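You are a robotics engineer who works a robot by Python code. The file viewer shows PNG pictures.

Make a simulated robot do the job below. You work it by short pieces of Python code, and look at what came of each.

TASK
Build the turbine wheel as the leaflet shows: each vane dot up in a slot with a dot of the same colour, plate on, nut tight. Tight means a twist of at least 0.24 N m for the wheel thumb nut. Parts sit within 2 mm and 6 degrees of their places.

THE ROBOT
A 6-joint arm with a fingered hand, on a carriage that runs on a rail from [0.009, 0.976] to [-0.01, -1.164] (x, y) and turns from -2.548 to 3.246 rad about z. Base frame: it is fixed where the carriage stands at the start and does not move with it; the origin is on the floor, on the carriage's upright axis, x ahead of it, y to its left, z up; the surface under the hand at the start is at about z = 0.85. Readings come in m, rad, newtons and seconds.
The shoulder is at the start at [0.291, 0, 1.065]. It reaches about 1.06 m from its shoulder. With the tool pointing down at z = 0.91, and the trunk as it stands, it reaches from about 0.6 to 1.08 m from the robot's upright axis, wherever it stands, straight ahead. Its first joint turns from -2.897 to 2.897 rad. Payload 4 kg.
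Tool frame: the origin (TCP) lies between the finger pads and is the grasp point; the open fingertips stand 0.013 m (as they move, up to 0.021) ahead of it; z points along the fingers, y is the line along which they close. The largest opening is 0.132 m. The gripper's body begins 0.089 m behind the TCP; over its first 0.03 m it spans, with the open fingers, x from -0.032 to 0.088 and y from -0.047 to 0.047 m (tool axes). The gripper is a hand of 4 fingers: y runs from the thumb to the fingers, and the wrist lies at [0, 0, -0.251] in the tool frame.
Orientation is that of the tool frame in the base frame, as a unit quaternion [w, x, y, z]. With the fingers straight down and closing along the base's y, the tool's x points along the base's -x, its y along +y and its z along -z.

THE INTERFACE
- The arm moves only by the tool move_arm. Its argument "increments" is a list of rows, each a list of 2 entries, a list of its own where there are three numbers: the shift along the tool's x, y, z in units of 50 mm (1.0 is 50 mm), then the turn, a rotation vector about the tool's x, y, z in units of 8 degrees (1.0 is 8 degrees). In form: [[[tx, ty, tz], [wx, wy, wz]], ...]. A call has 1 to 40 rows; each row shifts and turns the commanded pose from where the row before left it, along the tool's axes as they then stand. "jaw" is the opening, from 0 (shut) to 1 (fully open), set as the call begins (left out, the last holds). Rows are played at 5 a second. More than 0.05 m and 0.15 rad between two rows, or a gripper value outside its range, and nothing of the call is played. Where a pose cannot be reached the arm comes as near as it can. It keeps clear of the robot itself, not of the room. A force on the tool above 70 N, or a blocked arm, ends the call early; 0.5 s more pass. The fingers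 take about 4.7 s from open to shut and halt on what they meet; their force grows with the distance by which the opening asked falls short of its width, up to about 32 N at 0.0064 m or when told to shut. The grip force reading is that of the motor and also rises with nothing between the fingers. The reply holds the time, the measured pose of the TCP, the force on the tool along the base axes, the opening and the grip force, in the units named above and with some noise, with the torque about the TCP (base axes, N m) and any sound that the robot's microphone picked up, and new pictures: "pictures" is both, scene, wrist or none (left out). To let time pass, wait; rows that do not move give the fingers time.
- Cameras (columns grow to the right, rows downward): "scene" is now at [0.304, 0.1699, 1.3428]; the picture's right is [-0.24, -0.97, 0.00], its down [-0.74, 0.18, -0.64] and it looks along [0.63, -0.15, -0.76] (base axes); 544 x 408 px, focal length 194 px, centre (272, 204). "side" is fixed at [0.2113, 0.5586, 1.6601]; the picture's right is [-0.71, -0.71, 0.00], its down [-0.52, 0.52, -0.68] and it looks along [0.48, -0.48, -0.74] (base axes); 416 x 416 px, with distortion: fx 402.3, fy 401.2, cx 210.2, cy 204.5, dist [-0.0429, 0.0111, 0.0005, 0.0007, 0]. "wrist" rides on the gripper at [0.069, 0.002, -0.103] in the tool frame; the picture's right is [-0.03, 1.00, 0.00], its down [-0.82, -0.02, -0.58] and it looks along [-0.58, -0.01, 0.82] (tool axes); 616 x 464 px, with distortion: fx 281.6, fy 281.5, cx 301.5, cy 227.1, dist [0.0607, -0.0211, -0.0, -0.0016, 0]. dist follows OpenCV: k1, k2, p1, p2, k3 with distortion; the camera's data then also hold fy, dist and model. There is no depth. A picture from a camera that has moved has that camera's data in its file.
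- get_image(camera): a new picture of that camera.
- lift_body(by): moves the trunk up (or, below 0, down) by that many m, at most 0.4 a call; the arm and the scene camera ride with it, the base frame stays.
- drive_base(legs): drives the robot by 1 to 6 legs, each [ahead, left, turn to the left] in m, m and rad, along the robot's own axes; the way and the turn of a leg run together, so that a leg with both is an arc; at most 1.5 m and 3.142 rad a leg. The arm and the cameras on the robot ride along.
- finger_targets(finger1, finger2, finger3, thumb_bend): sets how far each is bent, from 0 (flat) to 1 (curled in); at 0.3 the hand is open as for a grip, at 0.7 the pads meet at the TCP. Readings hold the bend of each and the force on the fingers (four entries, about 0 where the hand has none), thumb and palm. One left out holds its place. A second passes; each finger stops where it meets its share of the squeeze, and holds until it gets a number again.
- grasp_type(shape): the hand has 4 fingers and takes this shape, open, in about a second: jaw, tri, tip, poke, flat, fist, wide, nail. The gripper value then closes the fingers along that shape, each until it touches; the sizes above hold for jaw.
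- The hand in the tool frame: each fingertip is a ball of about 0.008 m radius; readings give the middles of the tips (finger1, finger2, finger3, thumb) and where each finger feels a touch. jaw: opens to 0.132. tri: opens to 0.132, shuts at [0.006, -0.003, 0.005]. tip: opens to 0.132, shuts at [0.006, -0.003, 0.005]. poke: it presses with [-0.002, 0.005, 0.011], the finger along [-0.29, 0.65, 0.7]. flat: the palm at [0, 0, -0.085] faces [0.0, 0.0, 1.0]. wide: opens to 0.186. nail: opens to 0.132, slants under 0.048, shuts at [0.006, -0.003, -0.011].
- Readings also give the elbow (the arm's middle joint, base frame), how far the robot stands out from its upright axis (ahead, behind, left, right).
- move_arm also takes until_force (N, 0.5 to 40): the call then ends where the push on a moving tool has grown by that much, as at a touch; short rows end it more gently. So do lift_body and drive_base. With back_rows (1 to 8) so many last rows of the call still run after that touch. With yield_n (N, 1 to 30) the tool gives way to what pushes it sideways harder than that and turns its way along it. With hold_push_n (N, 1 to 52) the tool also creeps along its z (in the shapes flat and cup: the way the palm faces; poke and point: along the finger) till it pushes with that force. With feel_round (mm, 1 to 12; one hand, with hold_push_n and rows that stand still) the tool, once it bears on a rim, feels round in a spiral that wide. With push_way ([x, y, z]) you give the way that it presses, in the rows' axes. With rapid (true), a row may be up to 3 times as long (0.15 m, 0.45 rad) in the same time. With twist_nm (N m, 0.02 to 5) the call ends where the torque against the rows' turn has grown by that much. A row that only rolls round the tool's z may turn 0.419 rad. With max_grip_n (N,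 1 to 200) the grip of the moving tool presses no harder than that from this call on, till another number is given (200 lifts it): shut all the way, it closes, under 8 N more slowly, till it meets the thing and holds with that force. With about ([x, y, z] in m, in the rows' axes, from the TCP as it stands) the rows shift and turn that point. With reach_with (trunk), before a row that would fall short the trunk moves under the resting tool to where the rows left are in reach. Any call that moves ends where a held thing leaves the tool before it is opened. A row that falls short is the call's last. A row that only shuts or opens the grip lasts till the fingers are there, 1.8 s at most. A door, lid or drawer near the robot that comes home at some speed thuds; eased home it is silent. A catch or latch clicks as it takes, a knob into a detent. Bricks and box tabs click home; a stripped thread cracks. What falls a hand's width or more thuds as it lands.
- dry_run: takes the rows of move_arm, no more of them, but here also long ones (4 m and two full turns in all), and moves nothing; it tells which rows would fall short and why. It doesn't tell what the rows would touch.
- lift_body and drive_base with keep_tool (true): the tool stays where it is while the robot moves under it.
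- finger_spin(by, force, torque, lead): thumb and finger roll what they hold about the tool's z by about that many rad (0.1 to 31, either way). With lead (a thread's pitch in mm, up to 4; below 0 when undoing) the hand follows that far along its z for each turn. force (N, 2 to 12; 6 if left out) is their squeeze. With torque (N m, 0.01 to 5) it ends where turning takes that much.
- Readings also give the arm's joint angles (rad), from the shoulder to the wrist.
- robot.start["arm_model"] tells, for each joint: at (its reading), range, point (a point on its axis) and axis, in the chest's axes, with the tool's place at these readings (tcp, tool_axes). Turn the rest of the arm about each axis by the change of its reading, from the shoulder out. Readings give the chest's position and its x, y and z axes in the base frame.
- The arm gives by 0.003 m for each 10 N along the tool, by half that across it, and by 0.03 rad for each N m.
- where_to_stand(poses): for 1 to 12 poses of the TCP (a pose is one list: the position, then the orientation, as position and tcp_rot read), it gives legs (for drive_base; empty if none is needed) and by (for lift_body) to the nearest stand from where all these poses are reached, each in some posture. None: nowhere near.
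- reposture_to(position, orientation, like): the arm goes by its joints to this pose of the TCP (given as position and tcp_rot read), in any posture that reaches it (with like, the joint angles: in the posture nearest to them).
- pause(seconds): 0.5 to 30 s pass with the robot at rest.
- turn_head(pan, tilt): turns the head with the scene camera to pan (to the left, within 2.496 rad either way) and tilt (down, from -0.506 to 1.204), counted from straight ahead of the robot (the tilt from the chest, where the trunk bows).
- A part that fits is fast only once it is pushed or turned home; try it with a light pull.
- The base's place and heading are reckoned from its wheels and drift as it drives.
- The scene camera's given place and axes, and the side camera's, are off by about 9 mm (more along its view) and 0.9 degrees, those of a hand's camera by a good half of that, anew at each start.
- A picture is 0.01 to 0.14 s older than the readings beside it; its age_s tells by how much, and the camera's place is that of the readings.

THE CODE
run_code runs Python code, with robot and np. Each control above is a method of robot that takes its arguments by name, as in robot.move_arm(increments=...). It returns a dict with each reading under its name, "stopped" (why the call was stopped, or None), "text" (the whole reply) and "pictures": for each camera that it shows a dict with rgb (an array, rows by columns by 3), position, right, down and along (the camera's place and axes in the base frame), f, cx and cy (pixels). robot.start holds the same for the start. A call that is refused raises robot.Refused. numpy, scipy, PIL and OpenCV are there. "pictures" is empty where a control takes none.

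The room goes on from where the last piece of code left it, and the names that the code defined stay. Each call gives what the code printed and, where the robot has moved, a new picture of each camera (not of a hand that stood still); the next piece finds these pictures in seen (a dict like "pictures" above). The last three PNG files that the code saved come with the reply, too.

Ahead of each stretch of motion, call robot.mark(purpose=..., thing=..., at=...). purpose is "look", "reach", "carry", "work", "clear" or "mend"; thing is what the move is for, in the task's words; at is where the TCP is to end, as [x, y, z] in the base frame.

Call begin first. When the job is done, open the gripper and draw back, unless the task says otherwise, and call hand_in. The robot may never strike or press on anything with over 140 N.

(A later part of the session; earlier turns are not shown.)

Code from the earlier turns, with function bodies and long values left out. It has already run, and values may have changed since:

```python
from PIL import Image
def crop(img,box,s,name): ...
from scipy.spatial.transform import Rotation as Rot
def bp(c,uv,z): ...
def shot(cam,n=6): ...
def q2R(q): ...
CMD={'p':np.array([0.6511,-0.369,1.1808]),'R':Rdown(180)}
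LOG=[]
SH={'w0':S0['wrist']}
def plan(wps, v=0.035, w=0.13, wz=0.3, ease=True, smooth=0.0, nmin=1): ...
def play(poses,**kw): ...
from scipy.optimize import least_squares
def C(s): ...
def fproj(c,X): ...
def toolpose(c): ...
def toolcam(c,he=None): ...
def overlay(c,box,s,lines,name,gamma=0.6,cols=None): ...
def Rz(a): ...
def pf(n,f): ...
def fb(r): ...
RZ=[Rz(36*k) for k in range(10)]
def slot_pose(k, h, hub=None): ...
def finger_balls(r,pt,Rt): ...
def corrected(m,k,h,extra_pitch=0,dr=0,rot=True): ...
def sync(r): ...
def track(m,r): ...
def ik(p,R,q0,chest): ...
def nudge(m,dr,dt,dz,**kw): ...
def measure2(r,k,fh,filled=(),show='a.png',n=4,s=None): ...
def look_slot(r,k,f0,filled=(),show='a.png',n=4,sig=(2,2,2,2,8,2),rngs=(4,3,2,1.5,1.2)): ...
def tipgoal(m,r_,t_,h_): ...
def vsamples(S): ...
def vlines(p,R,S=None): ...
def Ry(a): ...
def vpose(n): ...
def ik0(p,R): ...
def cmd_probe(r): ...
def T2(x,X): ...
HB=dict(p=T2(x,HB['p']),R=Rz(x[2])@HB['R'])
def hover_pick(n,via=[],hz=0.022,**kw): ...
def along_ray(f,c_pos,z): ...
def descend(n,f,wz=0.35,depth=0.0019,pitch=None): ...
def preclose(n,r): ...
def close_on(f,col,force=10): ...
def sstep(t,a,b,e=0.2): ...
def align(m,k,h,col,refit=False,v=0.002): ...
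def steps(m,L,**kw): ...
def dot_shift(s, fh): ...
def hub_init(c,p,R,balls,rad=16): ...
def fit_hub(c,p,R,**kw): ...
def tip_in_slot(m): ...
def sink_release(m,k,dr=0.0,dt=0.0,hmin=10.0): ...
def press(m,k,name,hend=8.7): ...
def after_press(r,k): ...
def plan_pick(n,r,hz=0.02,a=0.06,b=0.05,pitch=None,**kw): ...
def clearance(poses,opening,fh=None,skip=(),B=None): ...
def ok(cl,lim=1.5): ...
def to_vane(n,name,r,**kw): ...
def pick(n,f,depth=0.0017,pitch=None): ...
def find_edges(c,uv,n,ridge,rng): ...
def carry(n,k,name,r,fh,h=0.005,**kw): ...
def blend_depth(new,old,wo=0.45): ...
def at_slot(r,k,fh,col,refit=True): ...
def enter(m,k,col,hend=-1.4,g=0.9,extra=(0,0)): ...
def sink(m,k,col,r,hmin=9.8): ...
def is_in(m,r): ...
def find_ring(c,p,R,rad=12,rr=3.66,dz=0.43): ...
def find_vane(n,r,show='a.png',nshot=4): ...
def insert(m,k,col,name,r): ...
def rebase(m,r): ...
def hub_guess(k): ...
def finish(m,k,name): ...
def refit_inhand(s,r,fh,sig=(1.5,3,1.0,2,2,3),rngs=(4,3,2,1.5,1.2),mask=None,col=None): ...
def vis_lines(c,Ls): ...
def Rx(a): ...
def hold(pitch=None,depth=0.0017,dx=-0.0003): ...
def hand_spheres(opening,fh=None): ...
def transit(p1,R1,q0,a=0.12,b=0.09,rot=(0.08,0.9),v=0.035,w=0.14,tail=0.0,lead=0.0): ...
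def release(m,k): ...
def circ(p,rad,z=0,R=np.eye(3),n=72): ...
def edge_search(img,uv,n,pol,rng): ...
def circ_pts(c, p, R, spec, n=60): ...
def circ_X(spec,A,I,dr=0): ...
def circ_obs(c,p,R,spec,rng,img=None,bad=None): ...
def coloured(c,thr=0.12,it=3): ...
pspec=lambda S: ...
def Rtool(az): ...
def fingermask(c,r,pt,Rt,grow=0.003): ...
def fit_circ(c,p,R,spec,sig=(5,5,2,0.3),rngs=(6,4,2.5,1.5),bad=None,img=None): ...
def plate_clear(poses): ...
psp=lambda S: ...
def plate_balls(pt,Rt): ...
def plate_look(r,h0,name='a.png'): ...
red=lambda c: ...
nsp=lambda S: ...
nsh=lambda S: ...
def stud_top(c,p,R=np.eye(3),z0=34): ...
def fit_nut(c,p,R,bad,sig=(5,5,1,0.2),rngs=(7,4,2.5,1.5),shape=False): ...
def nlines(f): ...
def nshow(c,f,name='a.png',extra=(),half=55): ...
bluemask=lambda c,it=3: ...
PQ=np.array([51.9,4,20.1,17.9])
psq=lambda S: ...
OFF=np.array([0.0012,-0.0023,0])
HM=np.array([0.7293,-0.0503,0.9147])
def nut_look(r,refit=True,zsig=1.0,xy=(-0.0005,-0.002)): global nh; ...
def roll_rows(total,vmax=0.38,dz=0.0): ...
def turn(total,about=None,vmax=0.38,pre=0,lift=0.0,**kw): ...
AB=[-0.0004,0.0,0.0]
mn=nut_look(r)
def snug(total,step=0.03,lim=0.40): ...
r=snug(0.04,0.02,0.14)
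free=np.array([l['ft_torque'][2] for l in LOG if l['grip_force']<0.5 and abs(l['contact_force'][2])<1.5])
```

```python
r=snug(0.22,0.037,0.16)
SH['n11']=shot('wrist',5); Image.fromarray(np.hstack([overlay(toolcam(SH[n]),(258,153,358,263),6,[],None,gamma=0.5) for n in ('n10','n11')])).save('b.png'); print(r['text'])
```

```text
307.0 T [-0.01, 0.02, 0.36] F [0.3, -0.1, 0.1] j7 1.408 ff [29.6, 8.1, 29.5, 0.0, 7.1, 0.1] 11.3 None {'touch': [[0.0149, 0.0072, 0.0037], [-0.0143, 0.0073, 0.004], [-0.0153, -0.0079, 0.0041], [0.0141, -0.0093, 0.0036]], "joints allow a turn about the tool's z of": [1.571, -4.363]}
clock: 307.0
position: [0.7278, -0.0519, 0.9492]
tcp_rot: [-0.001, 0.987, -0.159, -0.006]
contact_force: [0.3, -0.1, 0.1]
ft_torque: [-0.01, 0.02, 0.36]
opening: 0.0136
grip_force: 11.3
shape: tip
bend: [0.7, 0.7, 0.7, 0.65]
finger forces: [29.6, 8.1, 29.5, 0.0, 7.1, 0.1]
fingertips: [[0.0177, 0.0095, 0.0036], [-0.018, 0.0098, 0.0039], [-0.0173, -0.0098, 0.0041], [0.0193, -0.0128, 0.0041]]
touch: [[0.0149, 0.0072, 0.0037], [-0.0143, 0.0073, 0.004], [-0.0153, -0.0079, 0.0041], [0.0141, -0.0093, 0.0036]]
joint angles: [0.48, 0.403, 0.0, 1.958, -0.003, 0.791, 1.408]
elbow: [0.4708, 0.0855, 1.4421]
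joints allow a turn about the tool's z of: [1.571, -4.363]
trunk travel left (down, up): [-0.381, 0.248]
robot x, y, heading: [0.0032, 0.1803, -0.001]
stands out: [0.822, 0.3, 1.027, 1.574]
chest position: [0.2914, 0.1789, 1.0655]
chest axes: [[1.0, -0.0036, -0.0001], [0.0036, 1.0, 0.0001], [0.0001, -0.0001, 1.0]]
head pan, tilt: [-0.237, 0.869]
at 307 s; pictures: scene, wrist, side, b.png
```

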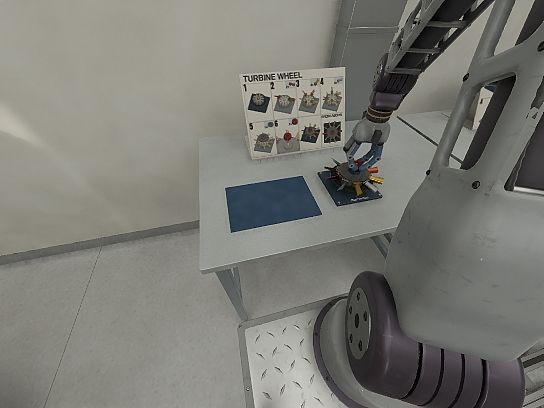

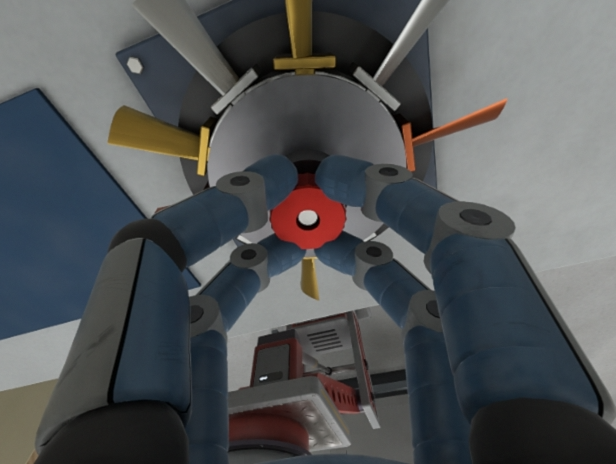

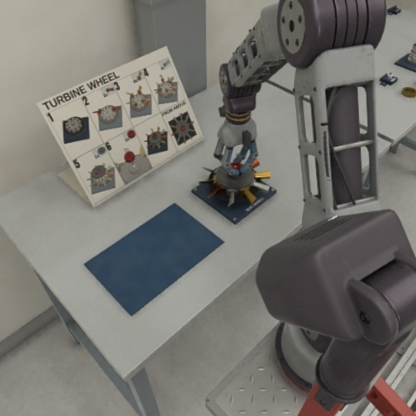

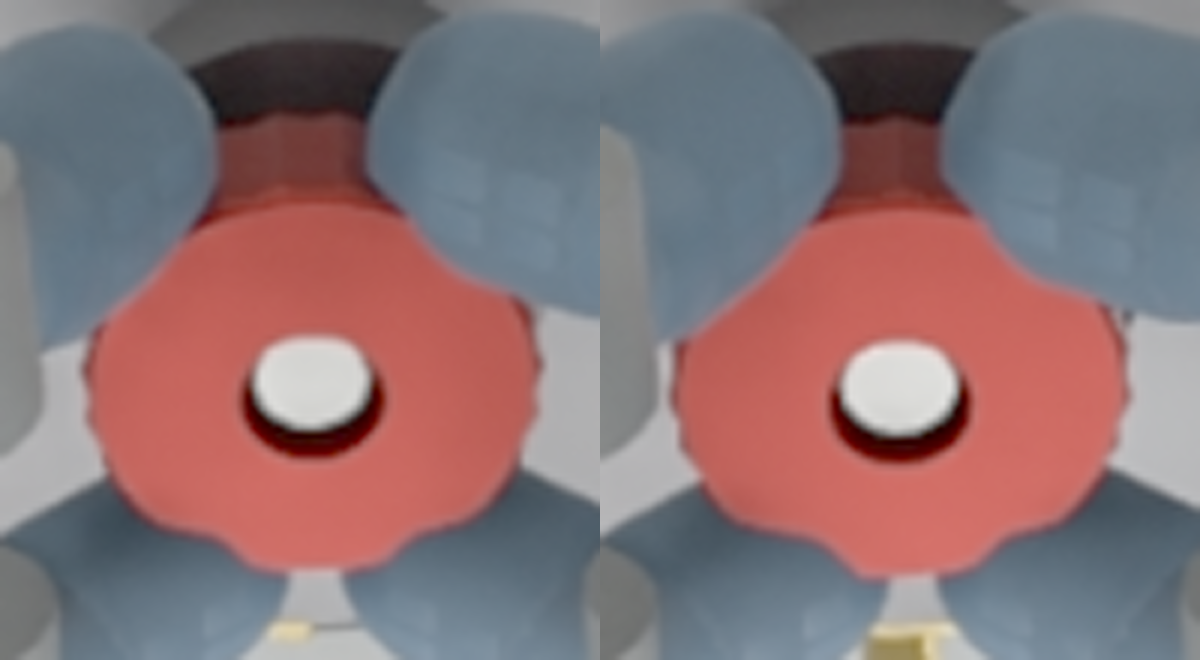

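```python
a=Rot.from_matrix(CMD['R'].T@q2R(r['tcp_rot'])).as_rotvec()[2]; CMD['R']=CMD['R']@Rot.from_rotvec([0,0,a]).as_matrix(); CMD['p']=np.array(r['position'])
end=CMD['p']+[0,0,0.12]
robot.mark(purpose='clear',thing='wheel thumb nut',at=list(map(float,end)))
r=play([(CMD['p'],CMD['R'])]+plan([(end,CMD['R'])],v=0.022),jaw=0.5); fb(r)
s=shot('wrist',8); SH['end']=s; c=C(s); u=fproj(c,HM).astype(int); overlay(c,(u[0]-150,0,u[0]+150,240),4,[],'a.png',gamma=0.8)
s2=shot('side',10); crop(s2['rgb'],(185,135,285,220),11,'b.png'); s3=shot('scene',10); crop(s3['rgb'],(310,145,400,215),12,'c.png')
```

```text
t 310.4 pos [0.7294, -0.0508, 1.0674] err mm [ 1.6  1.1 -1.8] rot err [ 0.24  0.77 -0.7 ] F [-0.2, -0.2, 0.2] T [0.01, -0.01, -0.02] open 0.0659 grip 0.1 ff [0.1, 0.0, 0.0, 0.0, 0.0, 0.0] q [0.478, 0.26, 0.0, 1.81, -0.002, 1.084, 1.421] STOP: None
   extra {"joints allow a turn about the tool's z of": [1.571, -4.363]}
  bend [0.5, 0.5, 0.5, 0.49] ff [0.1, 0.0, 0.0, 0.0, 0.0, 0.0] tips [0.0174, 0.0415, 0.0052] [0.0177, -0.0412, 0.0051] touch None open 0.0659 None
at 310 s; pictures: scene, wrist, side, a.png, b.png, c.png
```

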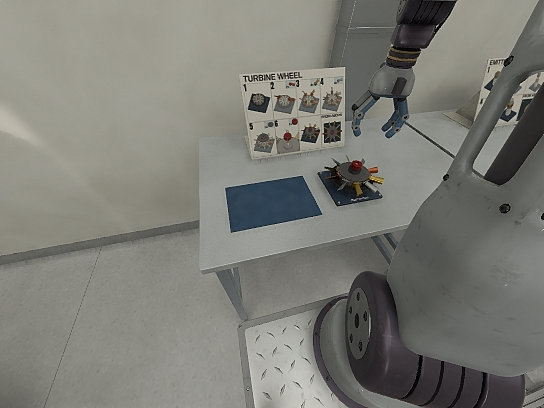

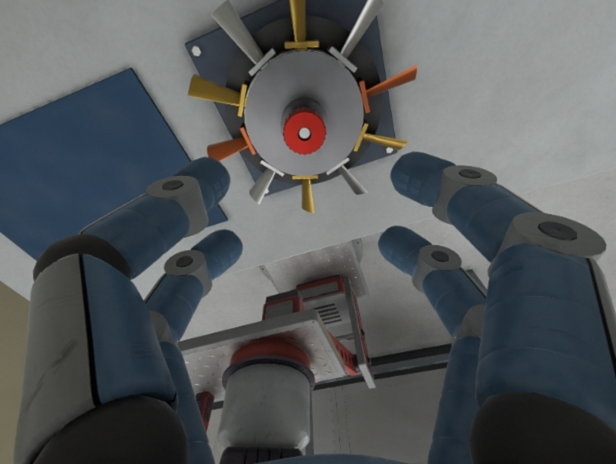

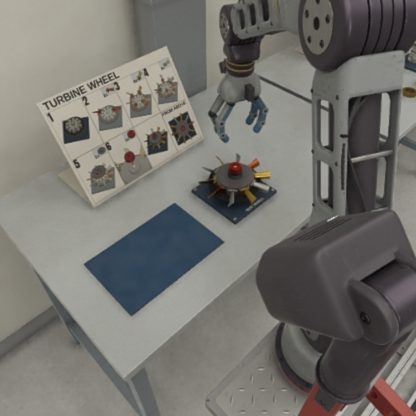

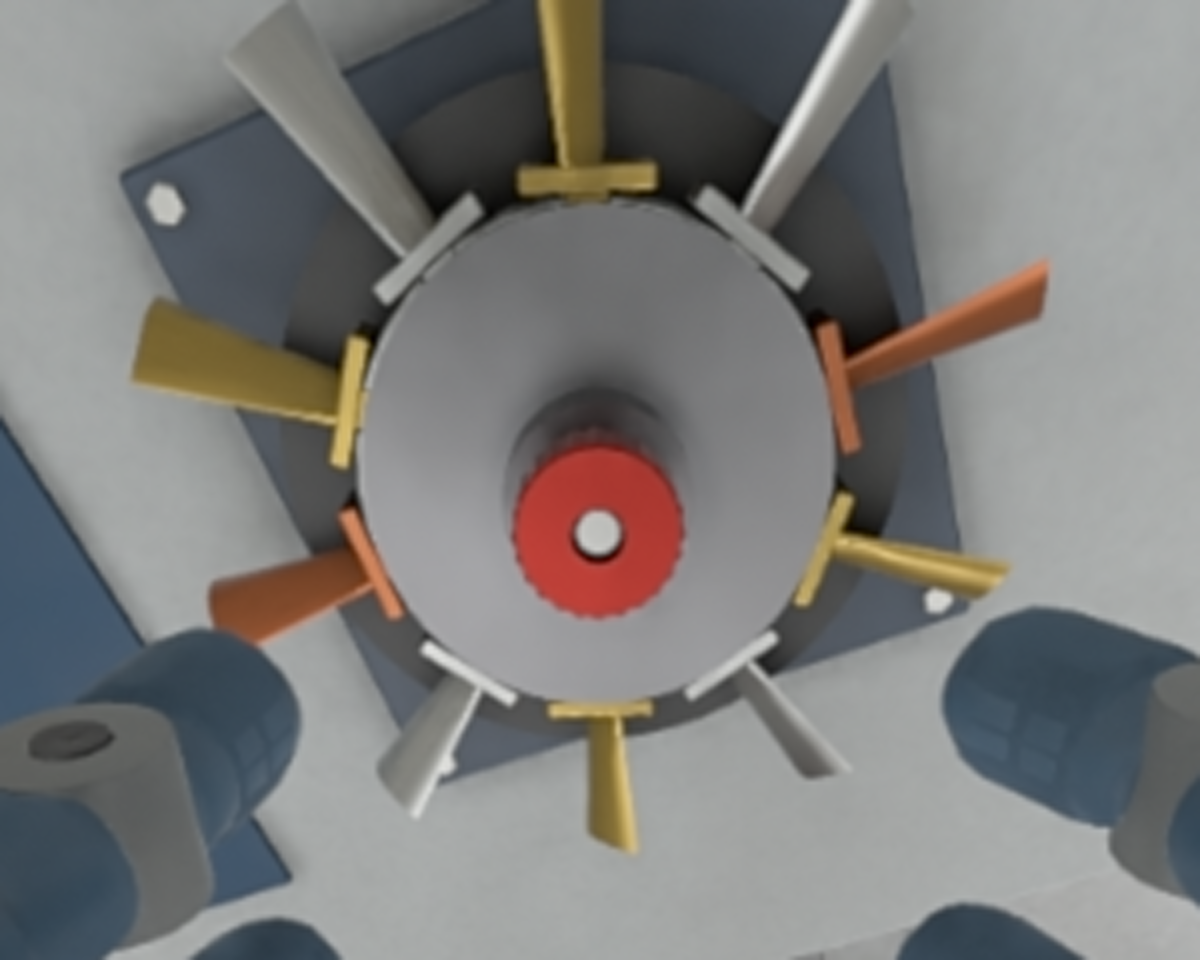

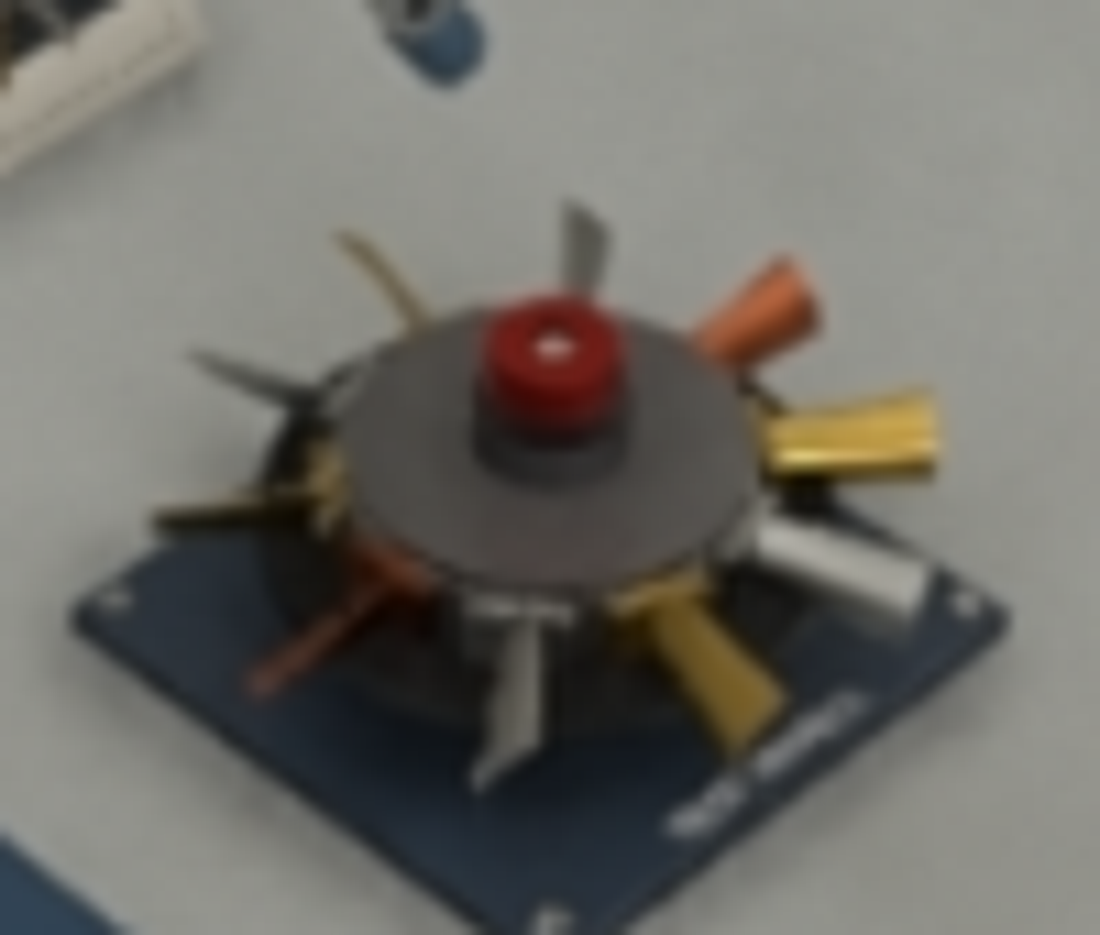

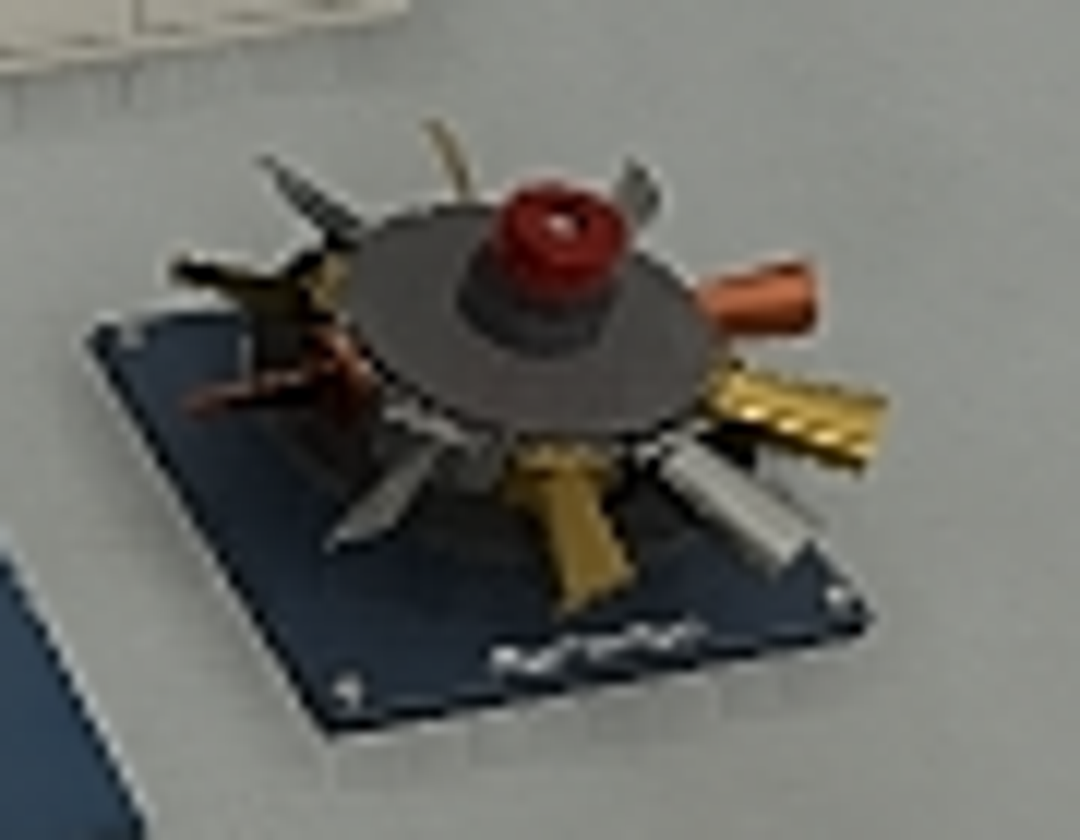

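```python
s=SH['end']; c=C(s); pt,Rt=toolpose(s)
f=fit_circ(c,HM+Rt@OFF,np.eye(3),[(PQ[0],4,0,0)],sig=(3,3,1,0.2),rngs=(3,2,1.5))
L=[circ(f['p'],PQ[0],4,f['R']),circ(f['p'],16.5,36.2,f['R'])]
for k in range(10):
    vp,vR=slot_pose(k,-0.0175,dict(p=f['p'],R=HB['R'])); L.append(vp+np.array([[7.25,-13.1,0],[11.05,-13.1,0],[11.05,13.1,0],[7.25,13.1,0],[7.25,-13.1,0]])@vR.T*1e-3-vR[:,0]*0.001)
overlay(c,(225,28,385,195),7,L,'a.png',gamma=0.8)
print([ (l['clock'],k,v) for l in LOG for k,v in l.items() if 'sound' in k or 'heard' in k])
```

```text
fit p [ 0.7318 -0.0494  0.9169] axis [0.003 0.001 1.   ] rms 0.73 n 58 sd [0.08 0.08 0.29 0.19 0.19] per circle [(-0.06, 57)]
[]
at 310 s; pictures: a.png
```

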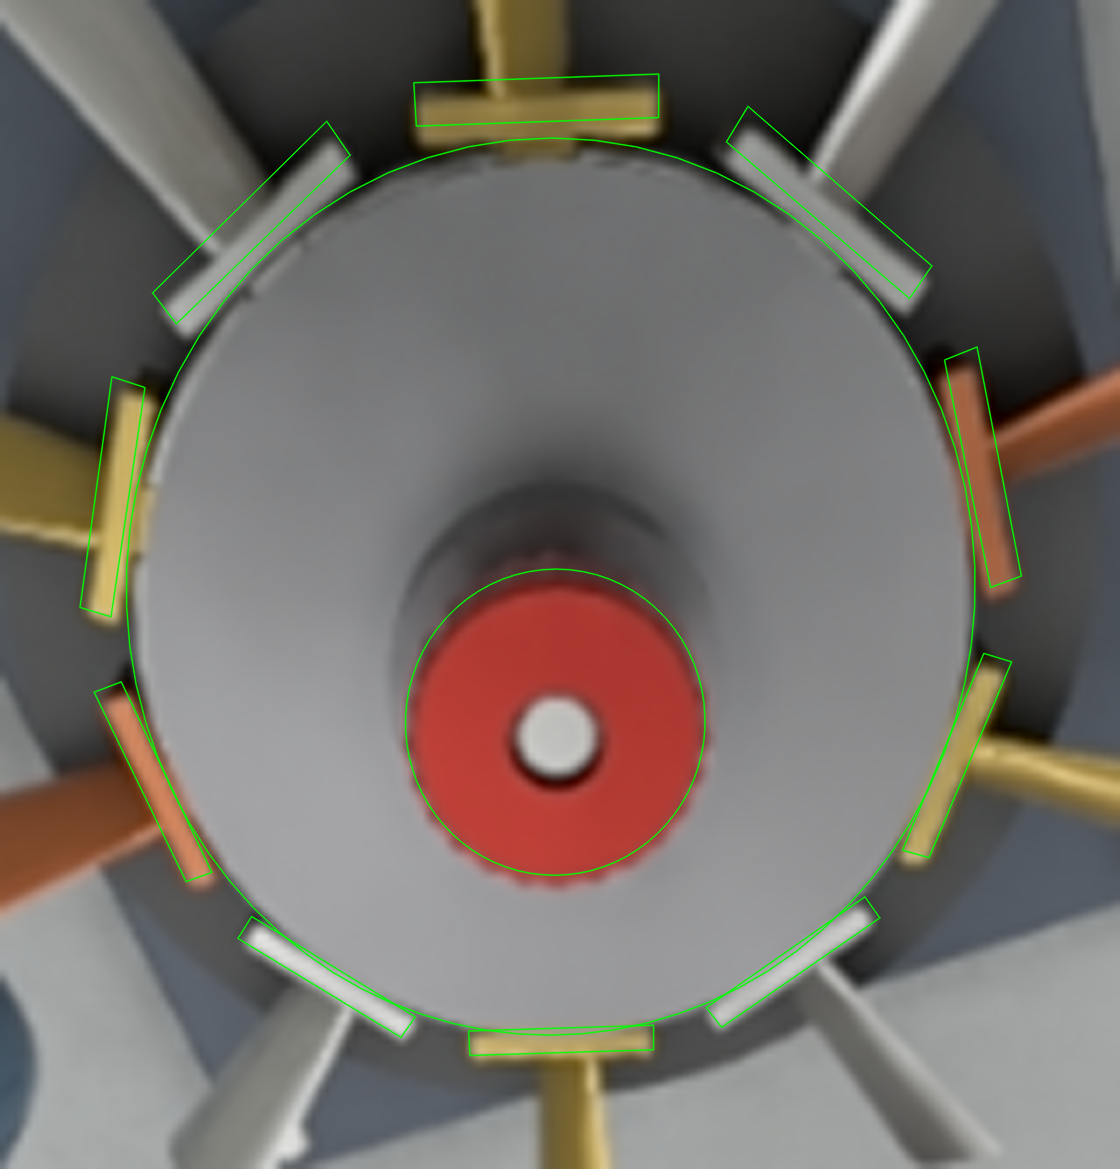

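```python
px=np.array([(970,480),(952,762),(792,965),(563,1044),(328,980),(157,792),(118,507),(257,240),(539,114),(828,220)]); ks=[5,4,3,2,1,0,9,8,7,6]
px[0]=(981,482)
uv=(px+.5)/7-.5+[225,28]
def model(x): return np.array([x[:3]+Rz(x[3])@HB['R']@RZ[k]@np.array([0.0548,0,-0.0005]) for k in ks])
so=least_squares(lambda x:(fproj(c,model(x))-uv).ravel(),np.r_[f['p'],0.0],x_scale=[1e-3]*3+[1]); print(np.round(so.x,4))
print('platform offsets mm',np.round(np.linalg.norm(bp(c,uv,so.x[2]-0.0005)-model(so.x),axis=1)*1e3,2))
hp=so.x[:3]; L=[circ(hp,PQ[0]-0.5,4),circ(hp,16.5,36.2)]
for k in range(10):
    vp,vR=slot_pose(k,-0.0175,dict(p=hp,R=Rz(so.x[3])@HB['R'])); L.append(vp+np.array([[7.25,-13.1,0],[11.05,-13.1,0],[11.05,13.1,0],[7.25,13.1,0],[7.25,-13.1,0]])@vR.T*1e-3-vR[:,0]*0.001)
overlay(c,(225,28,385,195),7,L,'a.png',gamma=0.8);
```

```text
[ 0.7303 -0.0491  0.9147 -0.0557]
platform offsets mm [0.14 0.34 0.36 0.28 0.38 0.5  0.27 0.29 0.11 0.18]
at 310 s; pictures: a.png
```

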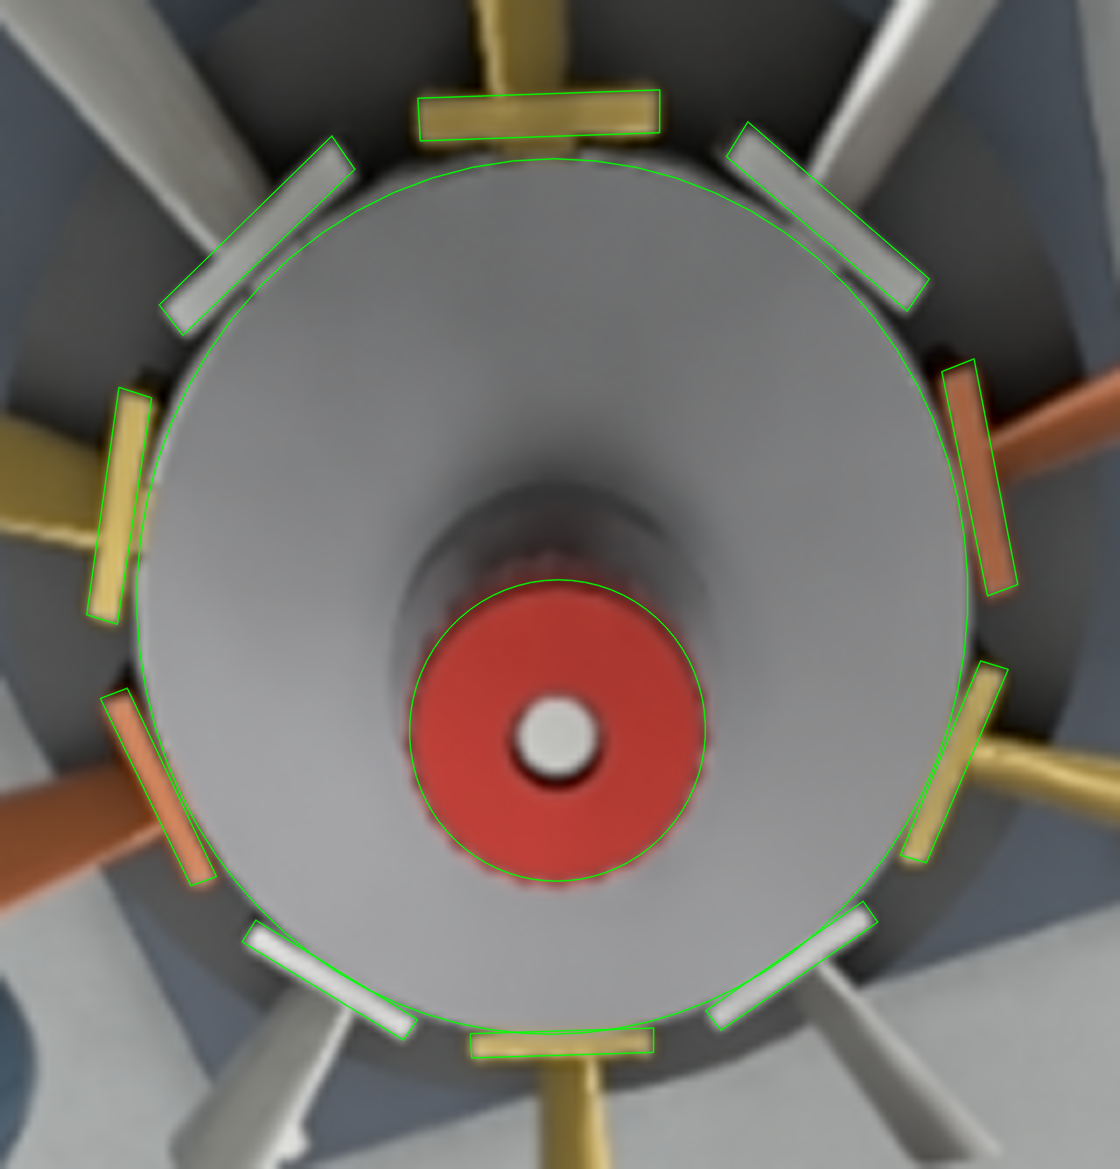

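Request:
hand_in()

```text
Handed in.
```

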